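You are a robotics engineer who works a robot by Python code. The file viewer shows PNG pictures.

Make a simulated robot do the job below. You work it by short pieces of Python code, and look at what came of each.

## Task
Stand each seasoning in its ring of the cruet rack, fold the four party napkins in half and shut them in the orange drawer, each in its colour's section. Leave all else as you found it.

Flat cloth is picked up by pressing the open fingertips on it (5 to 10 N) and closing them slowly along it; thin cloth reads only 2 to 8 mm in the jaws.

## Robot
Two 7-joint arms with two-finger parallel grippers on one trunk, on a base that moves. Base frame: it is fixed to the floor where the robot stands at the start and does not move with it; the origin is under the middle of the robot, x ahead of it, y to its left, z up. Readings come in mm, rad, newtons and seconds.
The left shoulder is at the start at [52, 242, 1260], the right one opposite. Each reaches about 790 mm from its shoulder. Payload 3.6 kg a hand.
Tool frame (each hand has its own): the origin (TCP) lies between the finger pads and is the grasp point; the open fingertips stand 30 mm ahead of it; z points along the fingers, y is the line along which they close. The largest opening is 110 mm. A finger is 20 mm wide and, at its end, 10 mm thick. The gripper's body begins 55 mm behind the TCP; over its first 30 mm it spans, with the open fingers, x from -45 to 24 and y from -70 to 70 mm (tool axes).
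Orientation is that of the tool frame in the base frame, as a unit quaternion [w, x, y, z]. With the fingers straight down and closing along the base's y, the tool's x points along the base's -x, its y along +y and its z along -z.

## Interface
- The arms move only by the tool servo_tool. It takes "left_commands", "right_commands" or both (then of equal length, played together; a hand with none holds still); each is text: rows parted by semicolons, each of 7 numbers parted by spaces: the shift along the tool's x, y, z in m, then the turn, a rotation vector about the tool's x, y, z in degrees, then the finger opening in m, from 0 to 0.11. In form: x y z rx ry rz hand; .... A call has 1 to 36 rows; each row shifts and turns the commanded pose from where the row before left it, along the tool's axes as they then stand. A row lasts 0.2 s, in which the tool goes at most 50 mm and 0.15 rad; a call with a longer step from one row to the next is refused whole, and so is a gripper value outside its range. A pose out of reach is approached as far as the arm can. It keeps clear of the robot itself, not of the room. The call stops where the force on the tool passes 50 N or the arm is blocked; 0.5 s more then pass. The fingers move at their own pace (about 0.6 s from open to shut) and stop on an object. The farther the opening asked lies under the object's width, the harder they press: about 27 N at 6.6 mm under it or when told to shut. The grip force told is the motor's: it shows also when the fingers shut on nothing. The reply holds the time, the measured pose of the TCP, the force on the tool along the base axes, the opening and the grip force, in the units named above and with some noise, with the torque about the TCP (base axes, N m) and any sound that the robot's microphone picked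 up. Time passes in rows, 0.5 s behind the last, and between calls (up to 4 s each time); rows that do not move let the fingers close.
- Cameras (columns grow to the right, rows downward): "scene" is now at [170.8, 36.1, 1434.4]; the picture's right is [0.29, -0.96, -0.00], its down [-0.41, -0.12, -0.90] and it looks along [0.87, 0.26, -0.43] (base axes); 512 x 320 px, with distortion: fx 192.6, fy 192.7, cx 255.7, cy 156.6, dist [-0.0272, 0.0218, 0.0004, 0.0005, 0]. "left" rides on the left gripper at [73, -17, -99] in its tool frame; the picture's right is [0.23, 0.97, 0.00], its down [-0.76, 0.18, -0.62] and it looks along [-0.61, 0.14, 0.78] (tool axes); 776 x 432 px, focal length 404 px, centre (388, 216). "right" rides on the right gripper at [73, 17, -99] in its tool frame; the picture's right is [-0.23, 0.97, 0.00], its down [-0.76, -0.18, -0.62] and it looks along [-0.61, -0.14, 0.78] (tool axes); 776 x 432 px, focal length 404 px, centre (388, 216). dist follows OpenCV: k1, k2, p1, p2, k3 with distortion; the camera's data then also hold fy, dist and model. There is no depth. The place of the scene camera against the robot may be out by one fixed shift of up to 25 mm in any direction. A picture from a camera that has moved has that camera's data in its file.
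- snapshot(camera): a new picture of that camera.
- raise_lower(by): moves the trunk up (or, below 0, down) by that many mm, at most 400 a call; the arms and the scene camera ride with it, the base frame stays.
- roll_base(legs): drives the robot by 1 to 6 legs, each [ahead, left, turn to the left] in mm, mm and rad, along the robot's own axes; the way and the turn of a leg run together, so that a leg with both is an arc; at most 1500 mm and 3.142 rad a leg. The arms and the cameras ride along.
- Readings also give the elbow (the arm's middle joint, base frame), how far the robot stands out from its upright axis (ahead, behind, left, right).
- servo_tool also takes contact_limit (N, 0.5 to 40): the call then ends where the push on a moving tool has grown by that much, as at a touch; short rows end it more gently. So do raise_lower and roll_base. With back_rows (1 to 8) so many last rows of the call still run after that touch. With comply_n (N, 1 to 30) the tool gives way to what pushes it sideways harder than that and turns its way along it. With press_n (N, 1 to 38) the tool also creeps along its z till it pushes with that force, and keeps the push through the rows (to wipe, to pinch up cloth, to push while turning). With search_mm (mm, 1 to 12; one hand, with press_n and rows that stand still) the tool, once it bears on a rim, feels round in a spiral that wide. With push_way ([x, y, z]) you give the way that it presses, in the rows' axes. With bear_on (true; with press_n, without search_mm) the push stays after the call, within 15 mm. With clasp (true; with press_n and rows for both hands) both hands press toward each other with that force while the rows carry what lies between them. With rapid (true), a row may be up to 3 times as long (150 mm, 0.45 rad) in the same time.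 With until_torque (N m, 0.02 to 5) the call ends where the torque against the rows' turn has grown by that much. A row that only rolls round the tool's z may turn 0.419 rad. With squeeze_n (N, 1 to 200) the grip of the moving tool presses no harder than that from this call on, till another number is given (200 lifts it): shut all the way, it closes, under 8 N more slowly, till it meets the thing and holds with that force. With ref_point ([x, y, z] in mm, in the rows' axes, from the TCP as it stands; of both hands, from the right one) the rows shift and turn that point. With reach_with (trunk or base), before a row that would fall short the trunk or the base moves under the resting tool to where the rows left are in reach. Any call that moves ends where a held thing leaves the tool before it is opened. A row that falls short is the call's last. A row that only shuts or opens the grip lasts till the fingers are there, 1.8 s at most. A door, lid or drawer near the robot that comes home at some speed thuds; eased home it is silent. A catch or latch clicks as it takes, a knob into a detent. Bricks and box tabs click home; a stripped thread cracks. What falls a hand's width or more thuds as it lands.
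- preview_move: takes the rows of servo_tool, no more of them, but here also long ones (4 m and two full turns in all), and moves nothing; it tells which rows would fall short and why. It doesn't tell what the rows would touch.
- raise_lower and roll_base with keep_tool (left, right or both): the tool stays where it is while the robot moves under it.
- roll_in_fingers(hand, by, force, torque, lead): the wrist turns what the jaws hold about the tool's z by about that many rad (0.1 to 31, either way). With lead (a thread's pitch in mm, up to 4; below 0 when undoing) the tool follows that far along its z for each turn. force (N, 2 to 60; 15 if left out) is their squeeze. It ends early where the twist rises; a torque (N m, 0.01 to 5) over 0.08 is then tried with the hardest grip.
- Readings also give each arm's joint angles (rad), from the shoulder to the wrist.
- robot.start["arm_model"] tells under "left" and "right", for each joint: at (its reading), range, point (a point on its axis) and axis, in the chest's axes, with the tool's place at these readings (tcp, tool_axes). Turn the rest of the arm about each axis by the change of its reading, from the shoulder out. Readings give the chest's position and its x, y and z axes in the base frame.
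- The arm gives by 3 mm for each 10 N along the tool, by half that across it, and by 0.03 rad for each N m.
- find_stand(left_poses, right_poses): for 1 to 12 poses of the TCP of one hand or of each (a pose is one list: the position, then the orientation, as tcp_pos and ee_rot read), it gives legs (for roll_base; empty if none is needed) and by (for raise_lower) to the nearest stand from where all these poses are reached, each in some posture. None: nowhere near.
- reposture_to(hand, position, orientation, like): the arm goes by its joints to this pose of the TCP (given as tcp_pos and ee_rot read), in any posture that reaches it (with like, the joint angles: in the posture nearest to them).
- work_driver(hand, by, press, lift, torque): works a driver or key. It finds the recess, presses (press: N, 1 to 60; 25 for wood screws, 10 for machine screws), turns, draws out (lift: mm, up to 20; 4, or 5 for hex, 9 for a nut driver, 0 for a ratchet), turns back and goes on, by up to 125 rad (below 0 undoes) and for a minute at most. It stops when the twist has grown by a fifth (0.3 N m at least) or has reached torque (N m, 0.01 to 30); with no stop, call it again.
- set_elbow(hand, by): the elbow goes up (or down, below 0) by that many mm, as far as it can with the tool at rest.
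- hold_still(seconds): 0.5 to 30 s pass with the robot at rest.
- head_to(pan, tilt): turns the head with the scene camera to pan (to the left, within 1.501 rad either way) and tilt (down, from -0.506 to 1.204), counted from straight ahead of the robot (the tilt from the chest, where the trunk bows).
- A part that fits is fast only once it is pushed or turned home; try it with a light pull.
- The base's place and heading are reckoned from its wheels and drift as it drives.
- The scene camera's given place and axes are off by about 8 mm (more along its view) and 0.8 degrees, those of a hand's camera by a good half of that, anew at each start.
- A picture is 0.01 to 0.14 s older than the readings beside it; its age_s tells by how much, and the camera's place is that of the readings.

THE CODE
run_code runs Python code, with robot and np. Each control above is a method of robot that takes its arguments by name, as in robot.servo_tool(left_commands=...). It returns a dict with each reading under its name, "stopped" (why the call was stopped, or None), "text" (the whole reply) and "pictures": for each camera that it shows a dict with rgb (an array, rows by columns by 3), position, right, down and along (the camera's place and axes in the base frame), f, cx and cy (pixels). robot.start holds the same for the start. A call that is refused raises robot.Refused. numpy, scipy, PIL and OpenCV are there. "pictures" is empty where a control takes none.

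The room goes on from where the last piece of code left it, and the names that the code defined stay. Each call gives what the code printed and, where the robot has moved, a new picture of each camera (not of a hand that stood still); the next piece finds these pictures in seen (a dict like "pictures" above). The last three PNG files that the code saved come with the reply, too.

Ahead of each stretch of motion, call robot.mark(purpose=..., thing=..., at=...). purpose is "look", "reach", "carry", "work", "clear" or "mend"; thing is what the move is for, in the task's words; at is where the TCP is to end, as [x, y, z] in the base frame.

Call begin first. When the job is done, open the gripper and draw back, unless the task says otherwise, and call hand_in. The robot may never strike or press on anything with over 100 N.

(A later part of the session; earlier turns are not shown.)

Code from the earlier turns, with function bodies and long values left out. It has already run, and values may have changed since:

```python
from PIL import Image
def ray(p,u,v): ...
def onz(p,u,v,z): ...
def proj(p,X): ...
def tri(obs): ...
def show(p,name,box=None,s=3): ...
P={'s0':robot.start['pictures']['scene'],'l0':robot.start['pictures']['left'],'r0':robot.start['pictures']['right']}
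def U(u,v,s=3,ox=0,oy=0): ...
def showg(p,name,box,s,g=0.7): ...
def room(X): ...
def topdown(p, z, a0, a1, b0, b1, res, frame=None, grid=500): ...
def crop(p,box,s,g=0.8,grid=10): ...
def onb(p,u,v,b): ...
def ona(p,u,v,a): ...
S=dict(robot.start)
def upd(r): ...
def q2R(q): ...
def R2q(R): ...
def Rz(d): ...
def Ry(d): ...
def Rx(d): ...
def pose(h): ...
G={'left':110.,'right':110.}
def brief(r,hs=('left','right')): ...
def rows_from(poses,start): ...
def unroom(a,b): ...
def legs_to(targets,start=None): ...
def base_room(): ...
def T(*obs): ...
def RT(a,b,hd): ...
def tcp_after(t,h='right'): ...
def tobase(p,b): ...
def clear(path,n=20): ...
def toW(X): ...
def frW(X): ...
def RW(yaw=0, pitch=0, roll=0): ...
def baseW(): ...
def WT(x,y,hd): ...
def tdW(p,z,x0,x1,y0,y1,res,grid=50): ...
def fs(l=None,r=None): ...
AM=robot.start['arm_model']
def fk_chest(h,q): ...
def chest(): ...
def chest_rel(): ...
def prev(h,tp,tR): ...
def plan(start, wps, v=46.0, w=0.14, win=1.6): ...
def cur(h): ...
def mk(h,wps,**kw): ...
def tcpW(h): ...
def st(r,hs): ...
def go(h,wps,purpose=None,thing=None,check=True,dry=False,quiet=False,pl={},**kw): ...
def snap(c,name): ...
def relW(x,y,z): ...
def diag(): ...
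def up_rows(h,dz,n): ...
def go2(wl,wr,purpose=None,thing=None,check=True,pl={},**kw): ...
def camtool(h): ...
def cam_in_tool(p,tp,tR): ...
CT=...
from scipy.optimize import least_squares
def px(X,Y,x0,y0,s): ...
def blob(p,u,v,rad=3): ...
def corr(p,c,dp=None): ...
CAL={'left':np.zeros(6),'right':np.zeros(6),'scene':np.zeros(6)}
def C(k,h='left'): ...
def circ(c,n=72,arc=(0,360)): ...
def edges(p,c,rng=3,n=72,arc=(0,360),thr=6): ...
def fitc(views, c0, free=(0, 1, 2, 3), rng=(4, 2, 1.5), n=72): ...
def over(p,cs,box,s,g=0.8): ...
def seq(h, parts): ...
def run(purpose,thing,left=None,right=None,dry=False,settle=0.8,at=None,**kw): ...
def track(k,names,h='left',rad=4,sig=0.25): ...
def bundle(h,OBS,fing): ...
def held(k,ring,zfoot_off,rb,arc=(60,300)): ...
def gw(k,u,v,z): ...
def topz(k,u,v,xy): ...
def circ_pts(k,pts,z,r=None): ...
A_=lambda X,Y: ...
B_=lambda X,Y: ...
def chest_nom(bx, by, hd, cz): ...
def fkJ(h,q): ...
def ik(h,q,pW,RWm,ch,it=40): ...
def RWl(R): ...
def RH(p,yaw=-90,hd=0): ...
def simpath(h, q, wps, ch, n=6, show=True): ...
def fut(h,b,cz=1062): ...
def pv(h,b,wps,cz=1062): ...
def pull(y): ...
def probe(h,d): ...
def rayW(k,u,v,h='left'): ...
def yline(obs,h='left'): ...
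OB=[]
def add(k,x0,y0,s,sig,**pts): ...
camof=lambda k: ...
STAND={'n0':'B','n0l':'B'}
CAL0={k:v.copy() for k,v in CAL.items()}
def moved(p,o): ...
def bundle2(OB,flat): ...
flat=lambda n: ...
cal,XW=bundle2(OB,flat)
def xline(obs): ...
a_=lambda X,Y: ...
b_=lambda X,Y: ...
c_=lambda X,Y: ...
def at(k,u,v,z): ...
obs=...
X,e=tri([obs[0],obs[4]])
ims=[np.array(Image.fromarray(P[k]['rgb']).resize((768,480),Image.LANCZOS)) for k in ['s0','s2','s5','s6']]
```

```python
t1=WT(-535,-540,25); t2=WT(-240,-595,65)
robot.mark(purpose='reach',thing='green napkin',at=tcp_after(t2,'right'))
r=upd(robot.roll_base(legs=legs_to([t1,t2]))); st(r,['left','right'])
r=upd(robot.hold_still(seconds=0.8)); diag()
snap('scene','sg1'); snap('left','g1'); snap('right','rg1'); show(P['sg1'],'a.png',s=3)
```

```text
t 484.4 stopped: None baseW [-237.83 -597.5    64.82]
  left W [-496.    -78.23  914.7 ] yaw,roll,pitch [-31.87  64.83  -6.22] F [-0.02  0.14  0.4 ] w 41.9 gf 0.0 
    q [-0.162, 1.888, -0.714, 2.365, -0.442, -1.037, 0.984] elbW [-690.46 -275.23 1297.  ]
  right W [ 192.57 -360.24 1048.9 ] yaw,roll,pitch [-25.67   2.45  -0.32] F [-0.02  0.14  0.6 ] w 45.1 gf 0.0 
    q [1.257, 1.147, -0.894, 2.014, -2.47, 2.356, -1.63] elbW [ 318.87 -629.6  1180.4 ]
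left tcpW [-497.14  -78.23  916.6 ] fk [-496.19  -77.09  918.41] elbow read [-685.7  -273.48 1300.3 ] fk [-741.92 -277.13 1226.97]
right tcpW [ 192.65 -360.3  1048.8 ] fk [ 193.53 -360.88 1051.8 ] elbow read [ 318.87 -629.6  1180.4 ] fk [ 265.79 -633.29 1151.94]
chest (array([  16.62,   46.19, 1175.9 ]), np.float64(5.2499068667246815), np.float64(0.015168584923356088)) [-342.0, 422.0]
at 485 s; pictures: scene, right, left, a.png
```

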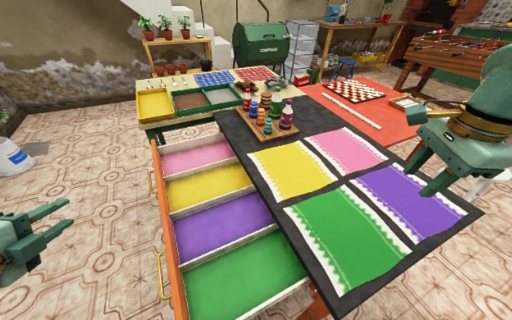

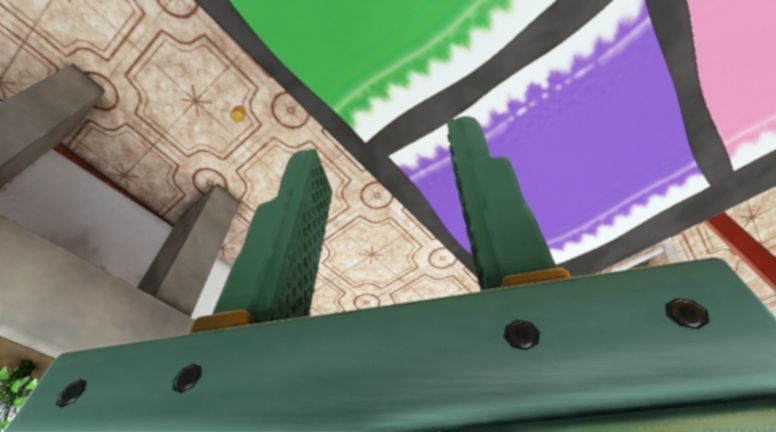

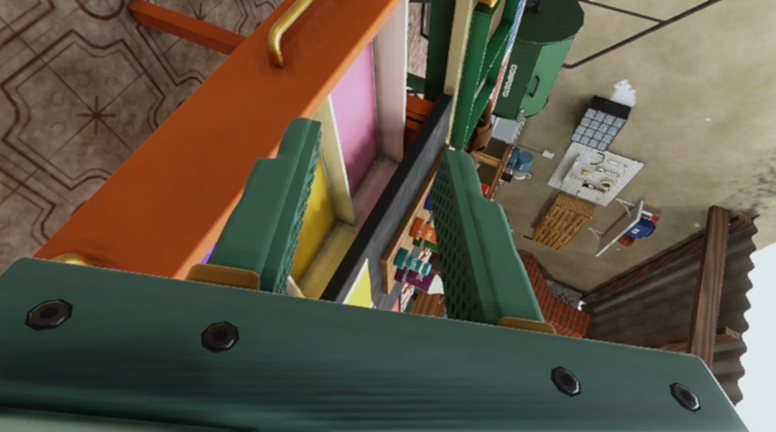

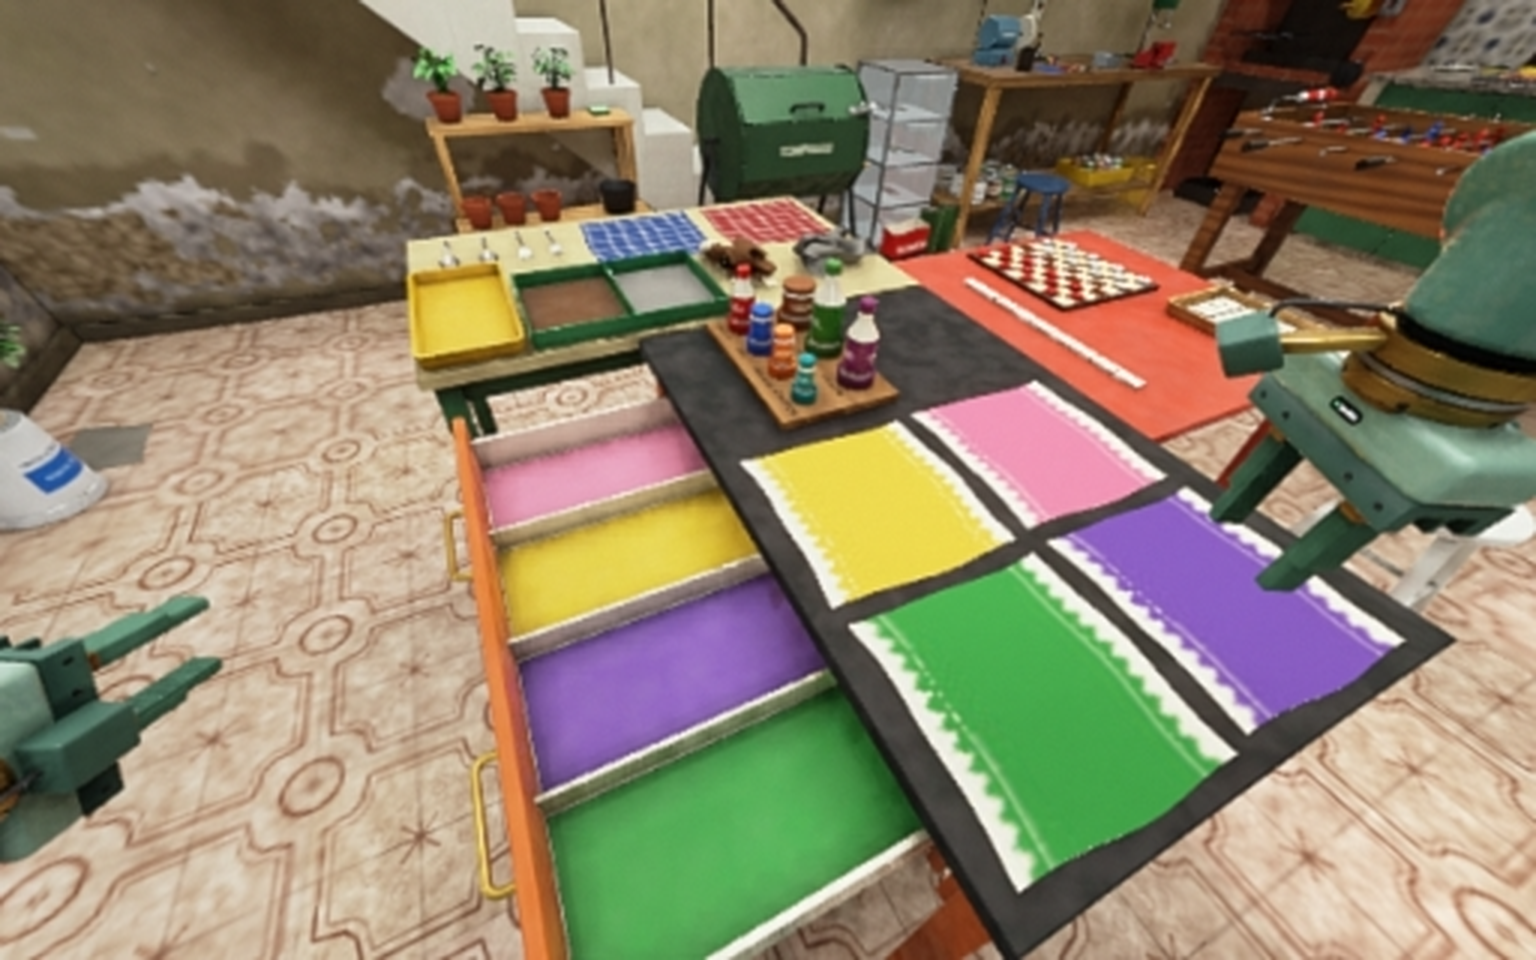

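```python
DROP=0.
cs=lambda k: C(k,camof(k))
Image.fromarray(tdW(cs('sg1'),792,-60,660,-520,200,0.7,50)).save('a.png')
Image.fromarray(tdW(cs('sg1'),714,-400,100,-450,400,0.7,50)).save('b.png')
Image.fromarray(crop(P['rg1'],(300,0,776,280),3,1,20)).save('c.png')
```

```text
at 485 s; pictures: a.png, b.png, c.png
```

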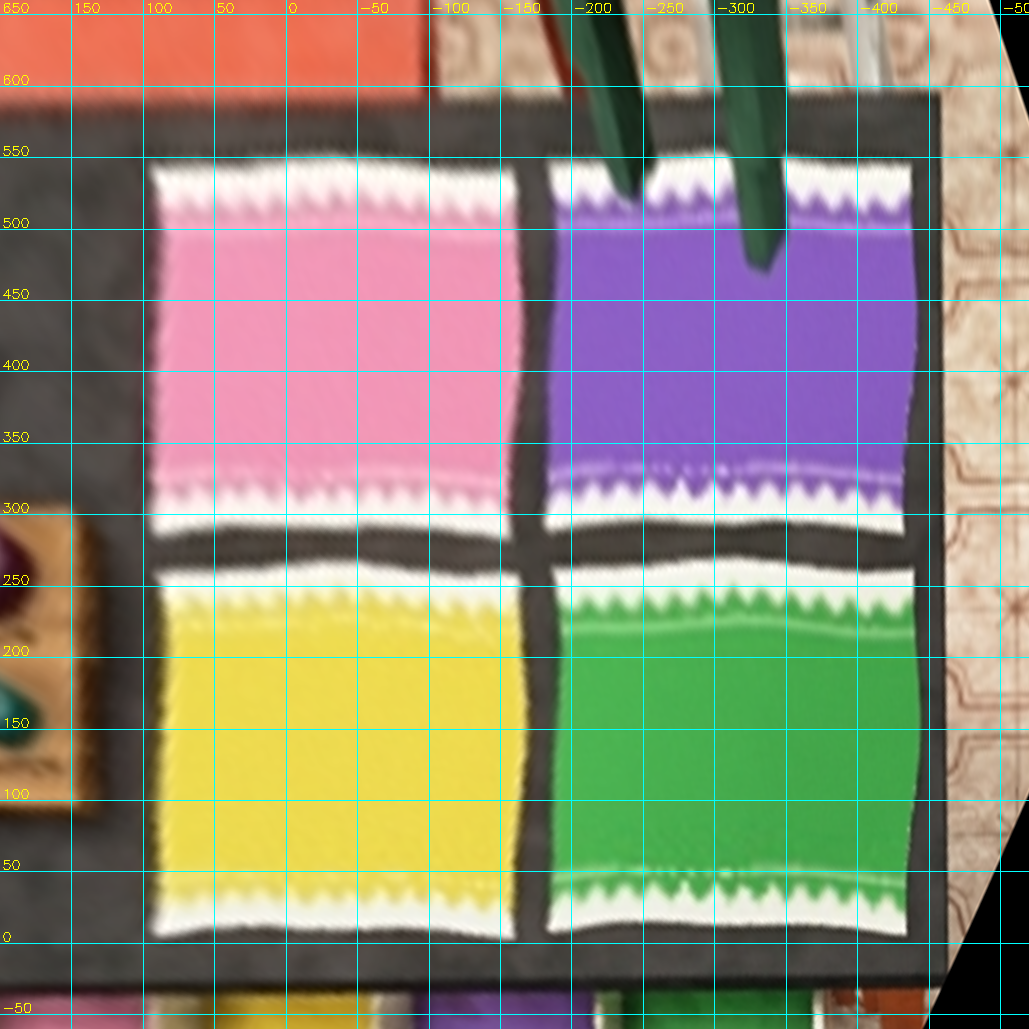

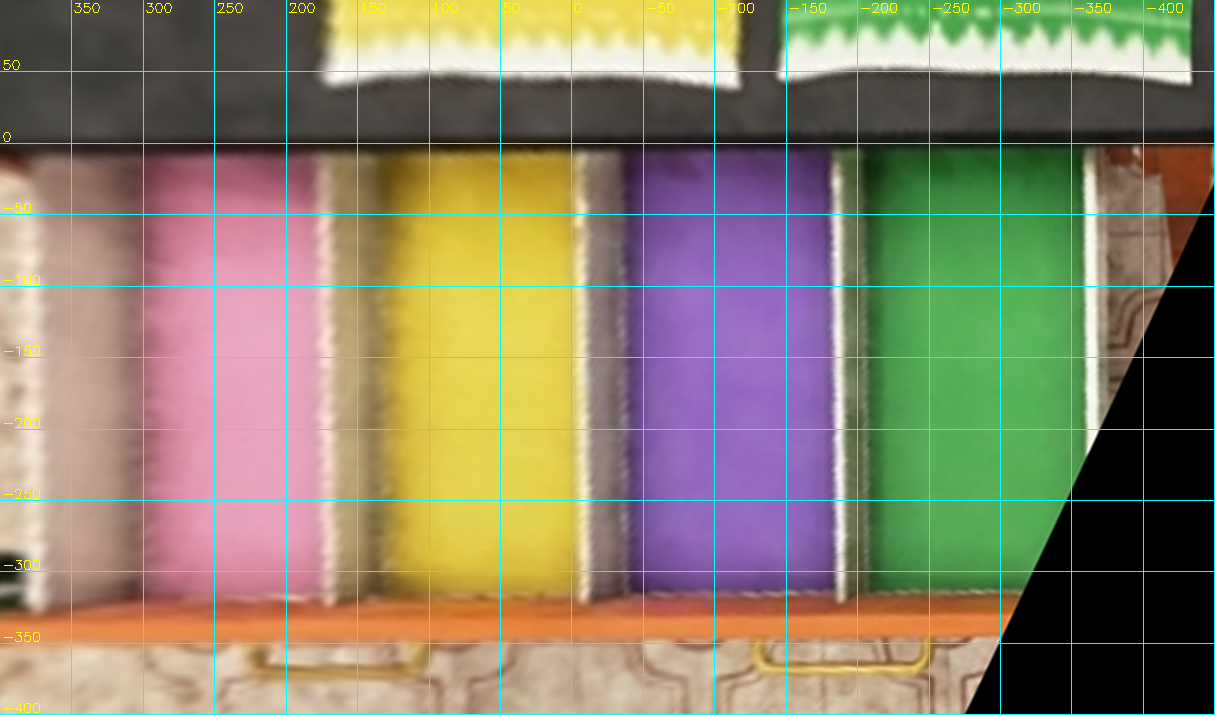

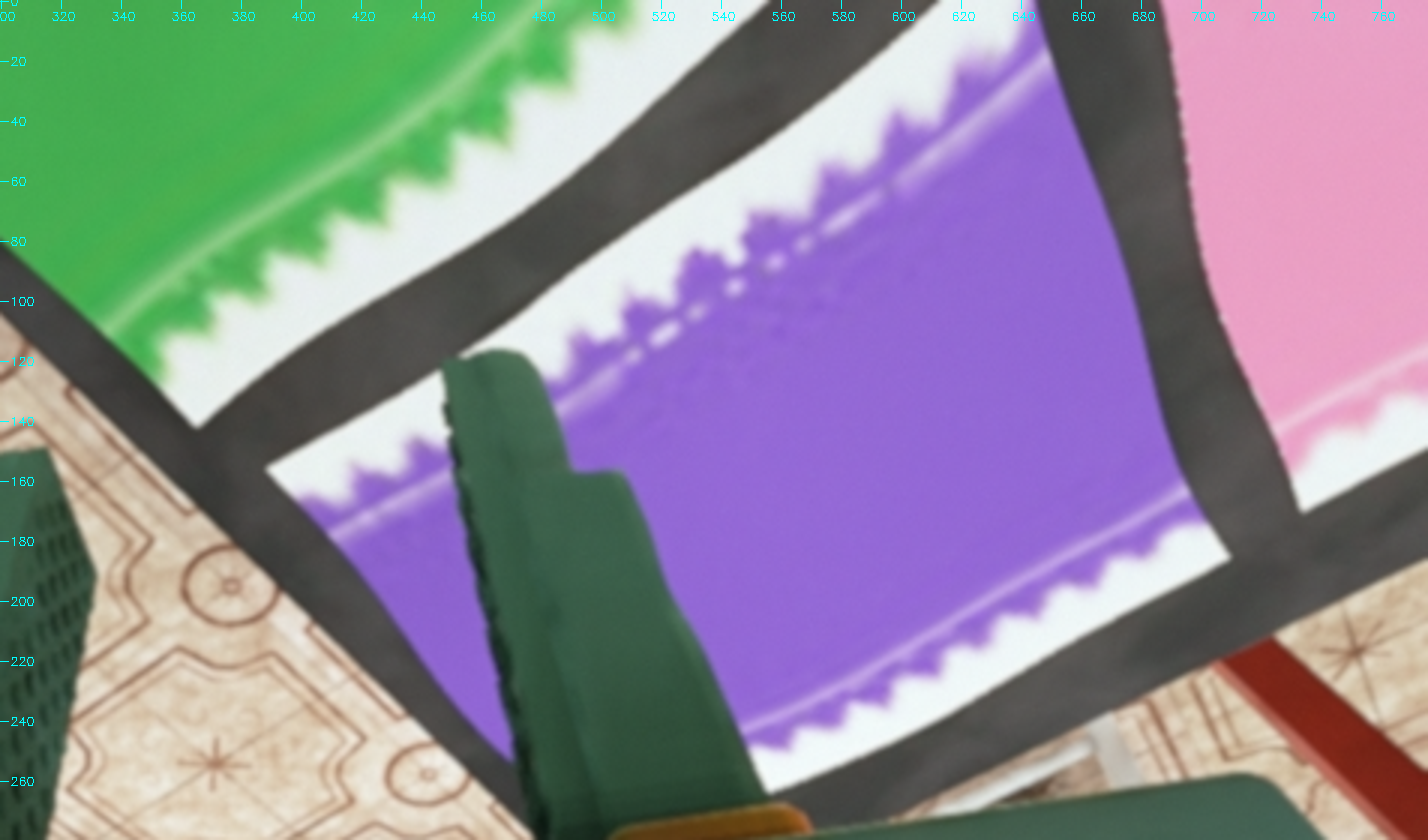

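```python
def sd(h,pW,R):
    c0,A0=chest(); sh=toW(c0+A0@np.array(AM[h]['point'][1])); w=np.array(pW)-190*RWl(R)[:,2]; return round(float(np.linalg.norm(w-sh)))
L=[('m',[([-300,-130,925],RH(35,-70,45),44),([-60,-260,915],RW(-5),44),([36,-310.5,860],RW(-1),44)]),('w',1)]
nl=len(seq('left',L)[1])
Rr=[('m',[([247,-314,860],RW(-1),44,200/(nl-3))])]
print([sd('left',*w[:2]) for w in L[0][1]],sd('left',[36,-310,820],RW(0)),sd('right',[247,-314,820],RW(0)))
r=run('reach','green napkin',left=L,right=Rr,squeeze_n=30,settle=0.5)
snap('scene','sg2'); snap('left','g2'); snap('right','rg2');
```

```text
[273, 465, 548] 558 476
16 rows, 4.5 s | None
t 490.2 stopped: None baseW [-237.91 -597.44   64.82]
  left W [  39.69 -310.76  855.4 ] yaw,roll,pitch [-1.1   0.04 -0.11] F [-0.56 -0.07  0.5 ] w 43.1 gf 0.1 
    q [1.011, -0.414, -1.168, 1.011, 1.47, -2.211, 0.85] elbW [-203.14 -301.58 1066.3 ]
  right W [ 249.38 -314.41  860.2 ] yaw,roll,pitch [-0.89  0.29 -0.51] F [ 0.1 -0.2  0.4] w 45.1 gf 0.0 
    q [0.972, 0.965, -1.019, 1.587, -2.475, 1.824, -2.046] elbW [ 294.07 -602.83 1106.7 ]
  >> left_mean force: [0.22, 0.19, -0.21]
  >> right_mean force: [-0.27, 0.19, -0.07]
at 490 s; pictures: scene, right, left
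```

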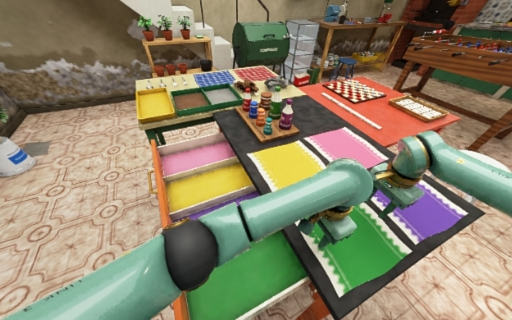

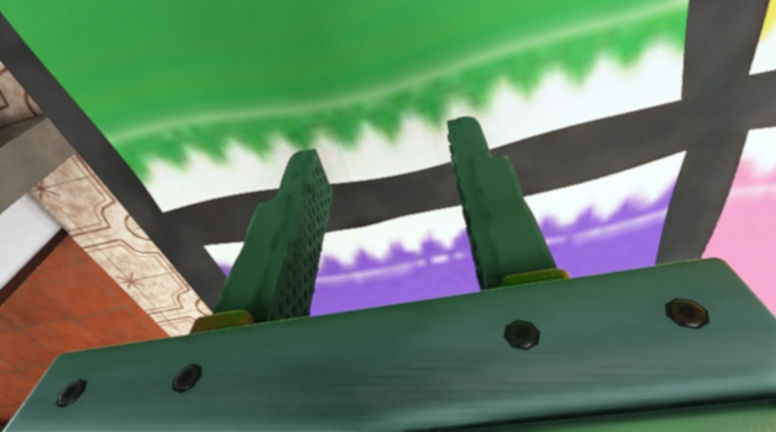

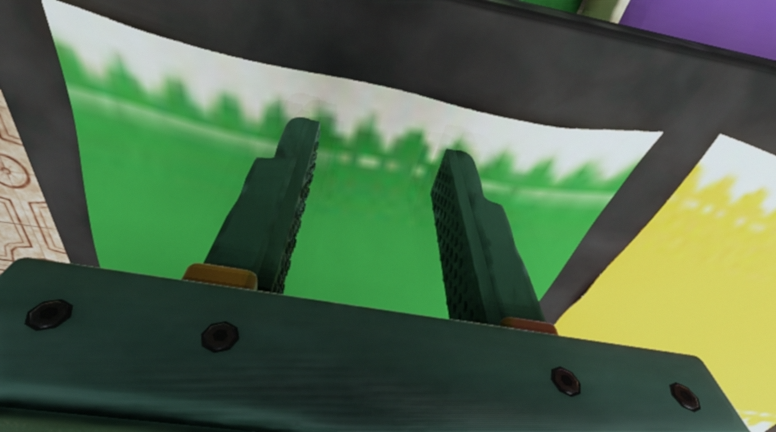

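```python
Image.fromarray(np.hstack([crop(P['rg2'],(280,100,350,200),8),crop(P['rg2'],(430,100,500,200),8)])).save('a.png')
OB0=list(OB)
add('sg1',0,0,3,0.5,yNL=(739,461),yNR=(836,608),yFL=(895,421),yFR=(1014,537),gNL=(849,625),gNR=(1020,893),gFL=(1032,552),gFR=(1240,755),pNL=(911,414),pNR=(1029,529),pFL=(1034,380),pFR=(1167,476),uNL=(1047,542),uNR=(1252,734),uFL=(1183,487),uFR=(1407,642),teal=(806,360),vin=(869,301),oil=(834,264),red=(744,269),rFR=(782,421))
add('rg1',300,0,3,1.0,gFR=(197,430),uNR=(265,468),uFL=(1232,557),pFR=(1301,513))
add('rg2',0,0,1,1.2,gFR=(163,212),gFL=(682,100),uNR=(205,245),uNL=(686,151),yFR=(749,73),pNR=(749,129))
add('g2',0,0,1,1.2,gNL=(663,131),yNR=(720,133))
STAND.update({'sf1':'F','f1':'F','f3':'F'})
cal,XW=bundle2(OB,flat)
for n,v in XW.items(): 
    if flat(n) is not None: print(n,v)
```

```text
scene [ 2.36  0.33  3.03 -0.52  0.68 -0.03] [2.08 1.32 1.68 0.09 0.15 0.1 ]
left [ 0.08  0.8   0.83  0.09  0.4  -0.01] [0.97 0.89 1.64 0.12 0.14 0.12]
right [ 1.34  3.3  -0.36 -0.57 -0.03 -0.16] [1.6  1.46 1.72 0.25 0.21 0.22]
zt 787.8283105597249 1.1258930101390248 odo [ 1.7  -7.06  0.64  2.93 -3.1   0.48] rms 0.7454888947416562
TFL [-18.22 455.2  786.88]
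TFR [  -7.77 -468.26  786.9 ]
gFL [ 278.5  -190.24  789.23]
gFR [ 278.61 -447.58  789.48]
gNL [  21.95 -187.39  789.28]
gNR [  18.9  -441.55  789.34]
pFL [556.79  90.97 789.37]
pFR [ 557.78 -162.59  789.34]
pNL [302.51  95.53 789.27]
pNR [ 301.   -157.82  789.36]
uFL [ 561.73 -186.42  789.27]
uFR [ 562.77 -444.99  789.29]
uNL [ 306.44 -183.5   789.23]
uNR [ 305.73 -439.07  789.24]
yFL [271.65  88.3  789.47]
yFR [ 272.64 -165.23  789.38]
yNL [ 19.16  91.03 789.25]
yNR [  17.57 -161.63  789.18]
at 490 s; pictures: a.png
```

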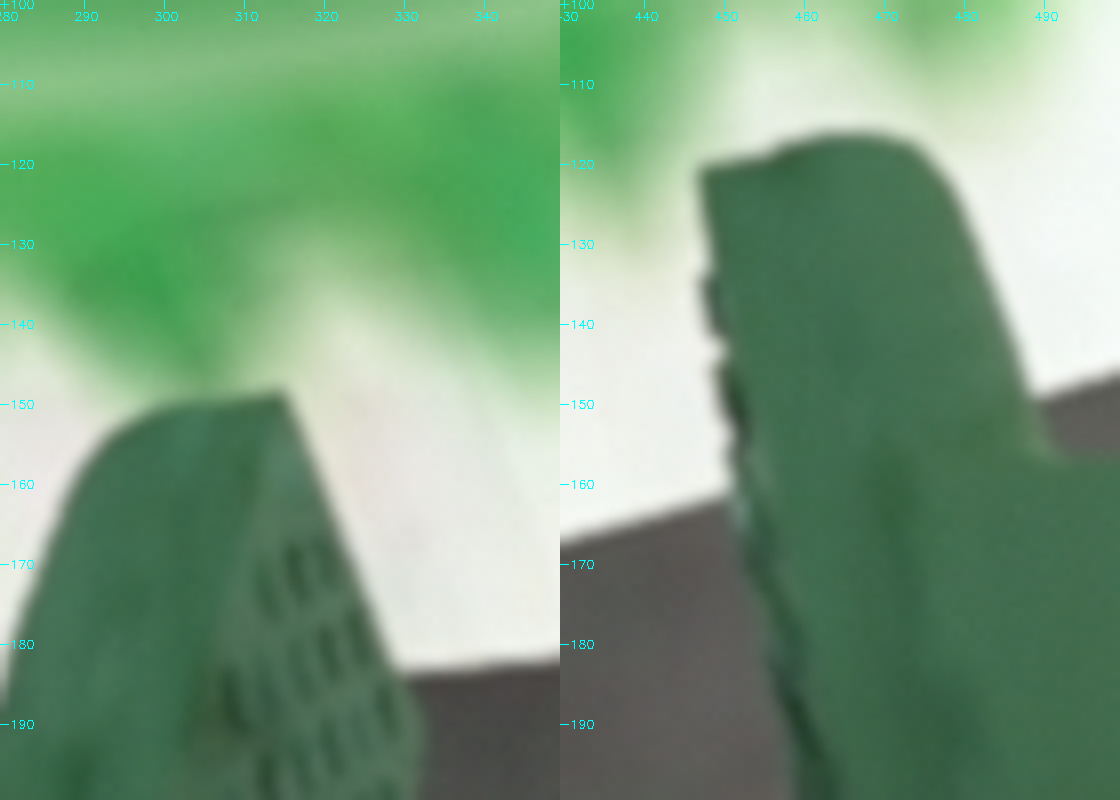

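```python
FING=[('right',45.1,-1,1,314.8,148.2),('right',45.1,1,1,447,120.8),('right',45.1,-1,-1,332.3,189)]
Image.fromarray(np.hstack([crop(P['g2'],(270,100,340,200),8),crop(P['g2'],(420,110,490,210),8)])).save('a.png')
for h,w in(('left',43.1),('right',45.1)):
    for c in (CAL0[h],cal[h]):
        print(h,[proj(corr(CT[h],c),[xx*10,sg*w/2,30])[0].round(1) for sg,xx in((-1,1),(1,1),(-1,-1),(1,-1))])
```

```text
left [array([322.3, 120.4]), array([445.2, 146.5]), array([314.8, 170.4]), array([428.4, 192.3])]
left [array([330.1, 118.4]), array([450.3, 144.1]), array([322.3, 167.5]), array([433.5, 189.2])]
right [array([321. , 146.8]), array([446. , 120.1]), array([337.9, 191.4]), array([453.6, 168.7])]
right [array([317.7, 133.5]), array([442.6, 106.6]), array([334.8, 178.8]), array([450.3, 156.1])]
at 490 s; pictures: a.png
```

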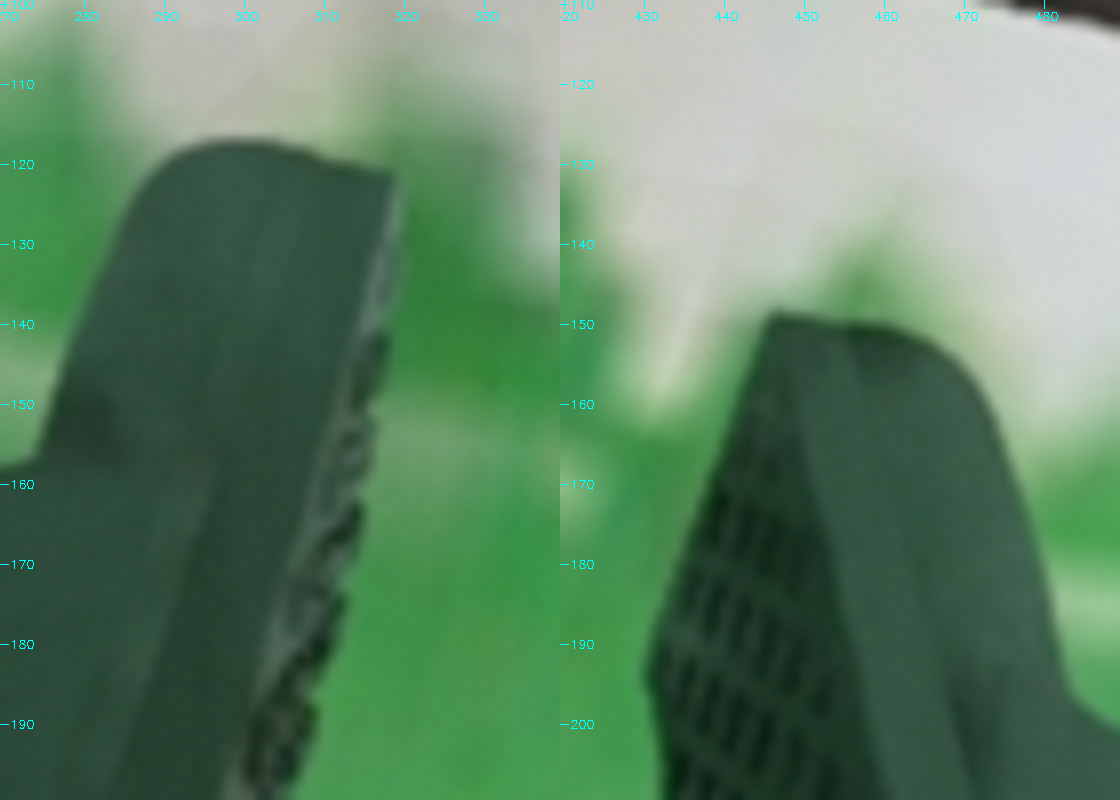

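```python
FING+= [('left',43.1,-1,1,319,121.2),('left',43.1,1,1,446,148.3),('left',43.1,1,-1,430,194)]
def bundle2(OB,flat,ZT=(790,2)):
    ns=sorted({o[1] for o in OB}); sts=sorted(set(STAND.values())); cs_=['scene','left','right']
    X0=[]
    for n in ns:
        ob=[(P[o[0]],o[2],o[3]) for o in OB if o[1]==n]; X0.append(onz(*ob[0],790) if flat(n) is not None else tri(ob)[0])
    PR={'scene':[15,15,18,.8,.8,.8],'left':[1,1,1.5,.15,.15,.15],'right':[3.5,3.5,5,.45,.45,.45]}; i0=22+3*len(sts)
    def res(x):
        cal={c:x[6*i:6*i+6] for i,c in enumerate(cs_)}; zt=x[18]; e=x[19:22]; od=x[22:i0].reshape(-1,3); X=x[i0:].reshape(-1,3)
        out=[(cal[c]-CAL0[c])/PR[c] for c in cs_]+[[(zt-ZT[0])/ZT[1]],(od/[8,8,0.6]).ravel(),e/[.7,.7,.5]]; cams={}
        for k,n,u,v,s in OB:
            if k not in cams:
                cams[k]=corr(P[k],cal[camof(k)])
                if k in STAND: cams[k]=moved(cams[k],od[sts.index(STAND[k])])
            out.append((proj(cams[k],X[ns.index(n)])[0]-[u,v])/s)
        for h,w,sg,xx,u,v in FING: out.append((proj(corr(CT[h],cal[h]),[xx*(10+e[0]),sg*(w/2+e[1]),30+e[2]])[0]-[u,v])/0.8)
        for i,n in enumerate(ns):
            if flat(n) is not None: out.append([(X[i,2]-zt-flat(n))/0.5])
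        return np.concatenate(out)
    s=least_squares(res,np.concatenate([CAL0[c] for c in cs_]+[[790],np.zeros(3+3*len(sts)),np.ravel(X0)]),loss='soft_l1',f_scale=2)
    sd_=np.sqrt(np.diag(np.linalg.inv(s.jac.T@s.jac)))
    for i,c in enumerate(cs_): print(c,s.x[6*i:6*i+6],sd_[6*i:6*i+6])
    print('zt',s.x[18],sd_[18],'e',s.x[19:22],'odo',s.x[22:i0],'rms',np.sqrt(np.mean(s.fun**2)))
    return {c:s.x[6*i:6*i+6] for i,c in enumerate(cs_)},{n:toW(s.x[i0+3*i:i0+3*i+3]) for i,n in enumerate(ns)}
cal,XW=bundle2(OB,flat); CAL.update(cal)
for n,v in XW.items(): 
    if flat(n) is not None and n[0] in 'gT': print(n,v)
z=XW['gNL'][2]
print('near',at('g2',663,131,z),at('g2',385,88,z),at('g2',42,0,z),at('g2',73,130,z),at('g2',600,222,z))
print('far',at('rg2',163,212,z),at('rg2',385,177,z),at('rg2',682,100,z),at('rg2',105,137,z),at('rg2',686,20,z))
```

```text
scene [-0.87  0.02  3.15 -0.56  0.68 -0.01] [1.76 1.21 1.36 0.09 0.12 0.07]
left [ 2.93 -0.08 -0.63  0.08  0.28 -0.13] [0.4  0.49 1.45 0.11 0.13 0.12]
right [ 1.96 -1.14 -3.78 -0.78 -0.29 -0.21] [0.55 0.73 1.39 0.24 0.18 0.18]
zt 789.236476602015 1.0117420085854472 e [-0.14  1.5  -0.33] odo [ 3.46 -2.06  0.61  2.87  0.66  0.48] rms 0.8326457646681719
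TFL [-21.98 453.81 788.25]
TFR [ -11.48 -466.95  788.31]
gFL [ 273.08 -190.26  790.63]
gFR [ 273.49 -446.28  790.89]
gNL [  19.08 -186.72  790.75]
gNR [  15.09 -440.29  790.75]
near [  19.63 -186.43  790.75] [  27.03 -310.59  790.75] [  21.92 -438.47  790.75] [  74.84 -440.61  790.75] [  72.64 -186.04  790.75]
far [ 273.34 -446.99  790.75] [ 280.39 -326.12  790.75] [ 272.92 -190.55  790.75] [ 227.39 -447.41  790.75] [ 238.53 -195.38  790.75]
at 490 s; pictures: none, as the robot has not moved
```

```python
r=run('reach','green napkin',left=[('m',[([47,-314,826],RW(-1.7),44,20)])],right=[('m',[([259,-320.5,826],RW(-1.7),44,20)])],settle=0); st(r,['left','right'])
z4=';'.join(['0 0 0 0 0 0 0.044']*4)
robot.mark(purpose='work',thing='green napkin',at=[float(v) for v in frW([47,-314,820])])
r=upd(robot.servo_tool(left_commands=z4,right_commands=z4,press_n=7)); st(r,['left','right'])
```

```text
4 rows, 2.0 s | None
t 492.2 stopped: None baseW [-237.91 -597.44   64.82]
  left W [  47.64 -312.74  826.9 ] yaw,roll,pitch [-1.83  0.11  0.04] F [-0.04 -0.22 -0.2 ] w 43.1 gf 0.0 
    q [0.99, -0.449, -1.192, 0.89, 1.356, -2.059, 0.71] elbW [-193.07 -313.41 1062.9 ]
  right W [ 258.15 -321.7   826.3 ] yaw,roll,pitch [-1.72 -0.07 -0.14] F [-0.72  0.05  0.1 ] w 45.1 gf 0.0 
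    q [0.915, 0.948, -1.025, 1.522, -2.475, 1.735, -2.035] elbW [ 290.16 -603.47 1095.4 ]
  >> left joints allow a turn about the tool's z of: [3.665, -1.745]
  >> right joints allow a turn about the tool's z of: [5.061, -1.222]
t 493.5 stopped: None baseW [-237.83 -597.5    64.82]
  left W [  46.16 -311.72  821.1 ] yaw,roll,pitch [-1.72  0.04  0.25] F [4.11 1.88 7.5 ] w 43.1 gf 0.2 
    q [0.979, -0.44, -1.197, 0.897, 1.346, -2.042, 0.703] elbW [-199.2  -313.98 1059.  ]
  right W [ 258.12 -321.42  822.3 ] yaw,roll,pitch [-1.72  0.04  0.25] F [ 0.16 -1.26  7.9 ] w 43.7 gf 0.1 
    q [0.908, 0.939, -1.028, 1.51, -2.48, 1.721, -2.032] elbW [ 288.5  -600.55 1093.7 ]
  >> left_mean force: [-0.6, -1.52, 3.13]
  >> right_mean force: [-0.52, 0.38, 3.64]
  >> left joints allow a turn about the tool's z of: [3.665, -0.873]
  >> right joints allow a turn about the tool's z of: [5.061, -1.222]
at 494 s; pictures: scene, right, left
```

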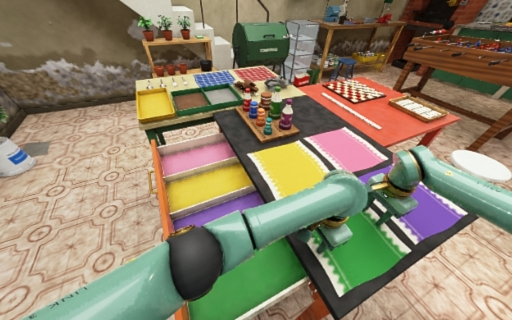

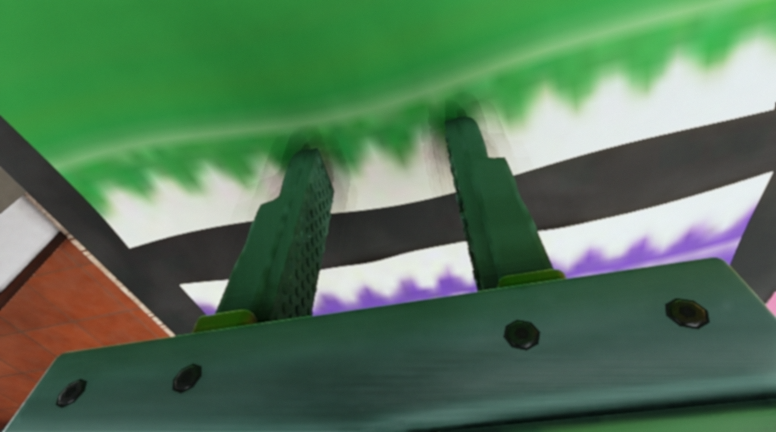

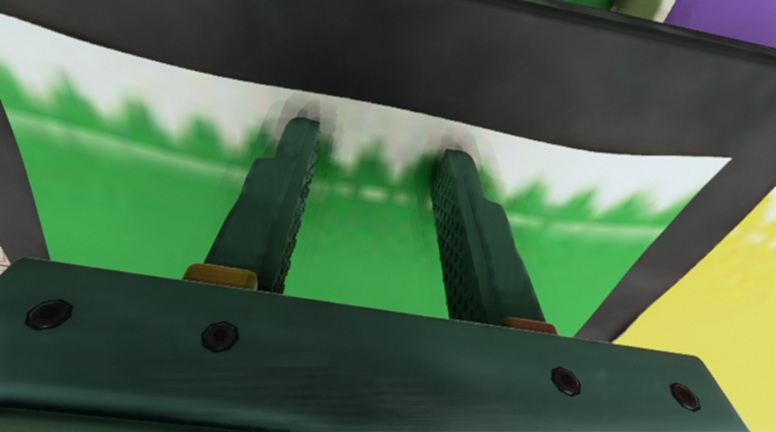

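```python
def closing(w0,n): return ';'.join('0 0 0 0 0 0 %.4f'%(w/1000) for w in list(np.linspace(w0,0,n+1)[1:])+[0])
c=closing(44,8)
r=upd(robot.servo_tool(left_commands=c,right_commands=c,press_n=7)); G['left']=G['right']=0; st(r,['left','right'])
```

```text
t 494.8 stopped: stopped in row 2 (right hand): the held thing left the tool; the commanded pose is now the measured one baseW [-237.77 -597.42   64.82]
  left W [  42.98 -313.05  820.  ] yaw,roll,pitch [-1.25 -0.29 -0.58] F [ 1.03 -6.36 16.6 ] w 33.7 gf 0.0 
    q [0.977, -0.438, -1.194, 0.901, 1.361, -2.07, 0.724] elbW [-198.89 -314.72 1057.2 ]
  right W [ 254.67 -322.93  825.2 ] yaw,roll,pitch [-1.36  0.91 -0.19] F [ 0.25  0.82 -0.2 ] w 34.7 gf 2.9 
    q [0.897, 0.955, -1.016, 1.545, -2.468, 1.709, -2.019] elbW [ 289.05 -608.17 1095.  ]
  >> left_mean force: [-2.55, -1.62, 8.99]
  >> right_mean force: [-0.22, 0.0, 6.56]
  >> left joints allow a turn about the tool's z of: [3.665, -2.443]
  >> right joints allow a turn about the tool's z of: [5.061, -1.222]
  >> stopped in row 2 (right hand): the held thing left the tool; the commanded pose is now the measured one
at 495 s; pictures: scene, right, left
```

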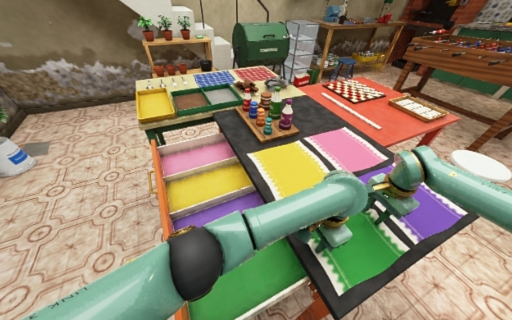

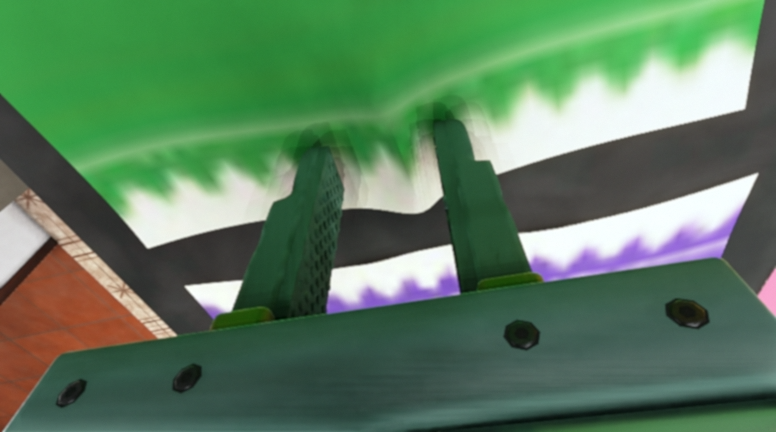

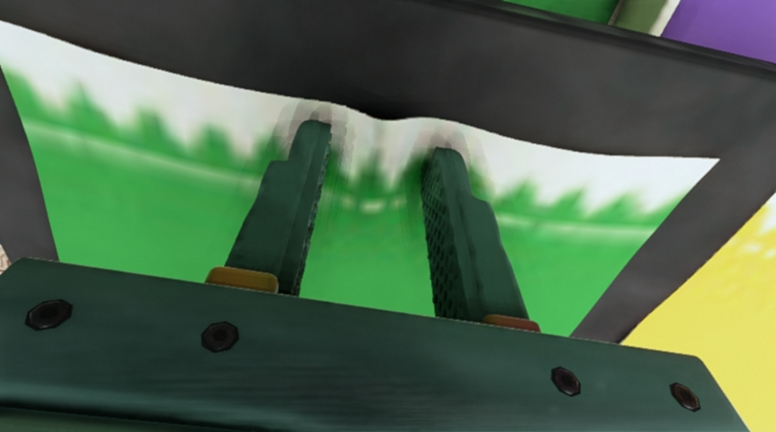

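```python
c=';'.join('0 0 0 0 0 0 %.4f'%(w/1000) for w in [33,33,33,27,21,15,9,4,0,0])
r=upd(robot.servo_tool(left_commands=c,right_commands=c,press_n=7)); st(r,['left','right'])
```

```text
t 502.4 stopped: None baseW [-237.91 -597.44   64.82]
  left W [  41.03 -313.44  821.  ] yaw,roll,pitch [-1.36 -0.22 -1.16] F [ 2.84 -1.06  5.6 ] w 2.7 gf 4.2 
    q [0.976, -0.436, -1.194, 0.904, 1.368, -2.086, 0.731] elbW [-202.08 -311.   1057.7 ]
  right W [ 253.02 -322.29  820.9 ] yaw,roll,pitch [-1.36  0.83  0.03] F [-1.47 -0.76  9.2 ] w 2.3 gf 7.3 
    q [0.897, 0.948, -1.025, 1.534, -2.473, 1.703, -2.016] elbW [ 289.37 -606.28 1093.4 ]
  >> left_mean force: [-2.59, -0.51, 7.13]
  >> right_mean force: [-0.13, 0.8, 6.61]
  >> left joints allow a turn about the tool's z of: [3.665, -1.571]
  >> right joints allow a turn about the tool's z of: [5.061, -1.222]
at 502 s; pictures: scene, right, left
```

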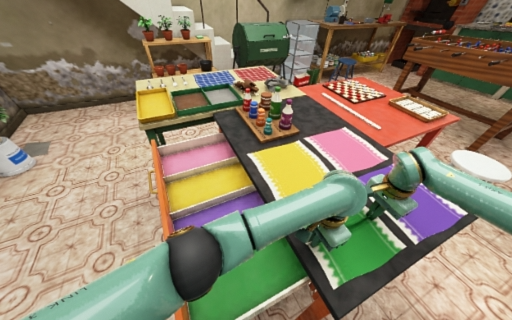

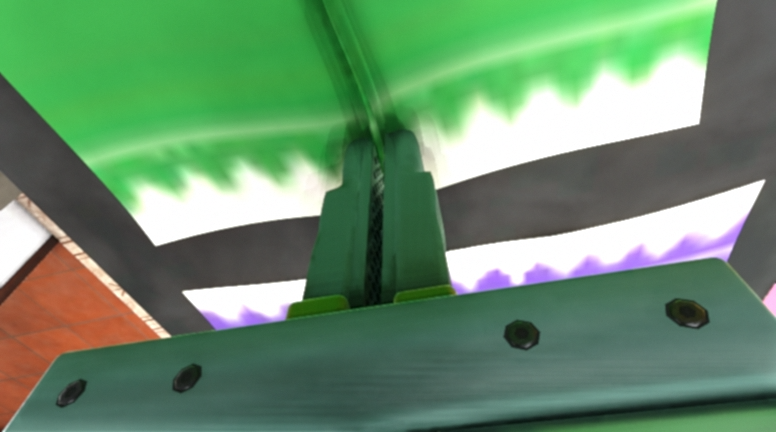

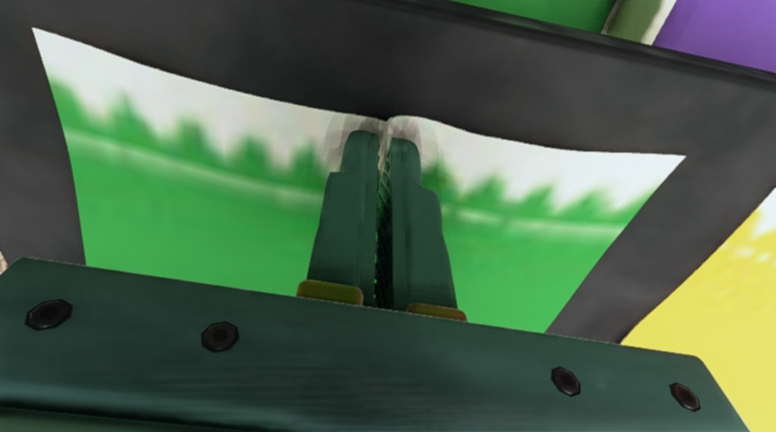

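```python
pl,pr=tcpW('left'),tcpW('right')
d1=np.array([0,0,100]); d2=np.array([-35,8,135])
r=run('work','green napkin (fold in half)',left=[('m',[(pl+d1,RW(-1.5),0,18),(pl+d2,None,0,18)],dict(win=2.5))],right=[('m',[(pr+d1,RW(-1.5),0,18),(pr+d2,None,0,18)],dict(win=2.5))],settle=0.5)
snap('scene','sg3'); snap('left','g3'); snap('right','rg3'); show(P['sg3'],'a.png',(200,120,460,320),5)
```

```text
11 rows, 3.5 s | None
t 506.5 stopped: None baseW [-237.91 -597.44   64.82]
  left W [   6.18 -305.7   955.2 ] yaw,roll,pitch [-1.25  0.   -0.  ] F [ 0.53  0.35 -0.2 ] w 2.4 gf 3.6 
    q [1.29, -0.26, -1.267, 1.33, 2.025, -2.412, 1.229] elbW [-218.56 -235.54 1120.9 ]
  right W [ 219.02 -313.94  952.2 ] yaw,roll,pitch [-1.47  0.14 -0.07] F [ 0.11 -0.34  0.5 ] w 2.3 gf 8.1 
    q [1.185, 1.018, -1.068, 1.758, -2.461, 2.063, -2.009] elbW [ 306.95 -598.76 1152.  ]
  >> left_mean force: [-0.24, -0.08, 0.15]
  >> right_mean force: [0.16, 0.08, 0.04]
at 507 s; pictures: scene, right, left, a.png
```

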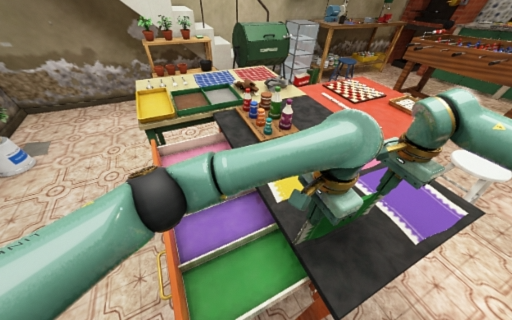

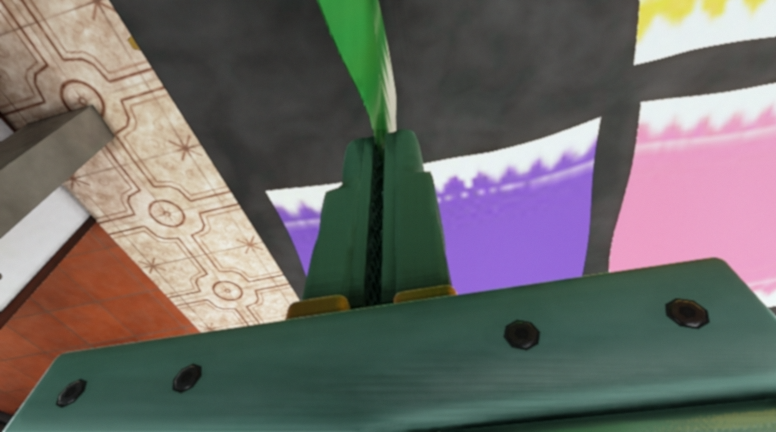

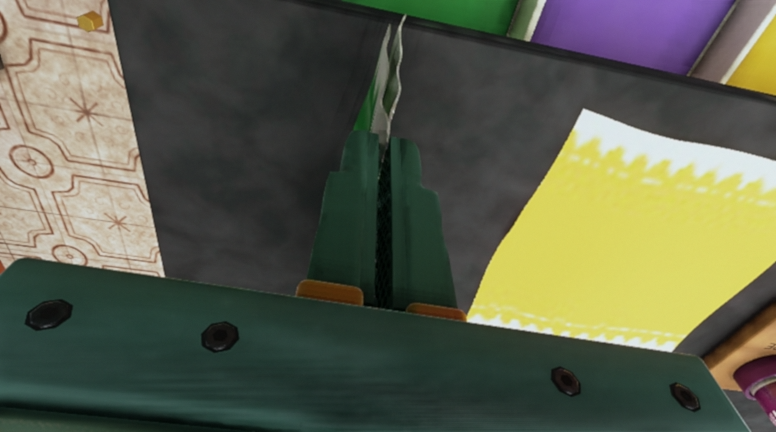

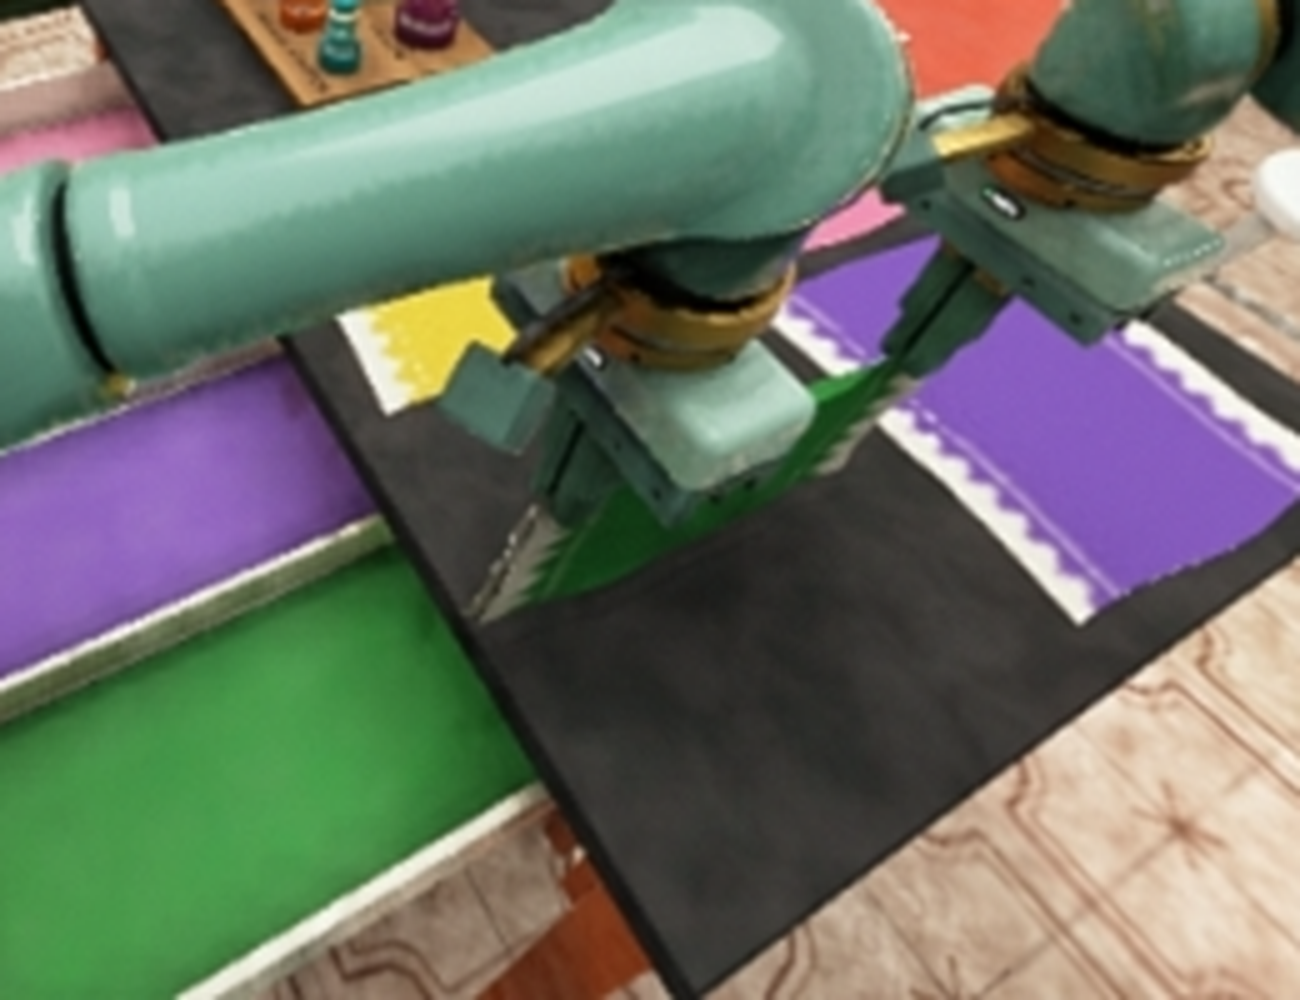

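```python
k='sg1'; q3=lambda X,Y:(k,*px(X,Y,0,0,3))
print('div3 top',at(*q3(540,799),714),at(*q3(820,673),714),'left cam',at('g3',525,5,714),at('g3',513,35,714))
print('div2 top',at(*q3(512,641),714),at(*q3(755,555),714),'left cam',at('g3',762,3,714),at('g3',722,78,714))
print('div1 top',at(*q3(495,532),714),at(*q3(705,467),714))
print('wallR top',at(*q3(720,957),731),at(*q3(918,830),731))
print('div3 foot',at(*q3(552,818),677),at(*q3(832,690),677))
print('front top inner',at(*q3(551,955),757),at(*q3(503,641),757),at(*q3(465,421),757),'front foot',at(*q3(566,940),677),at(*q3(523,670),677))
print('table edge',at('g3',345,2,789),at('g3',770,95,789),at(*q3(1003,948),789),at(*q3(760,548),789))
print('hang',gw('g3',405,15,820),gw('g3',390,25,820))
Image.fromarray(tdW(cs('sg1'),714,-400,50,-450,0,0.45,50)).save('b.png')
```

```text
div3 top [-311.42 -193.05  714.  ] [  -8.97 -188.48  714.  ] left cam [ -27.8  -202.73  714.  ] [  -5.71 -203.08  714.  ]
div2 top [-312.38  -11.86  714.  ] [ -5.97  -6.58 714.  ] left cam [-67.17 -27.06 714.  ] [-10.97 -15.95 714.  ]
div1 top [-310.8   166.39  714.  ] [ -5.21 180.61 714.  ]
wallR top [-202.21 -371.51  731.  ] [  -8.38 -364.96  731.  ]
div3 foot [-309.19 -199.51  677.  ] [   6.8  -196.94  677.  ]
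front top inner [-314.99 -321.09  757.  ] [-314.6   -39.25  757.  ] [-320.34  372.53  757.  ] front foot [-315.   -298.81  677.  ] [-311.48  -29.16  677.  ]
table edge [ -15.99 -333.1   789.  ] [-20.66 -42.41 789.  ] [ -19.03 -459.35  789.  ] [-23.71 -54.31 789.  ]
hang [ -22.81 -299.38  820.  ] [ -16.3  -306.12  820.  ]
at 507 s; pictures: b.png
```

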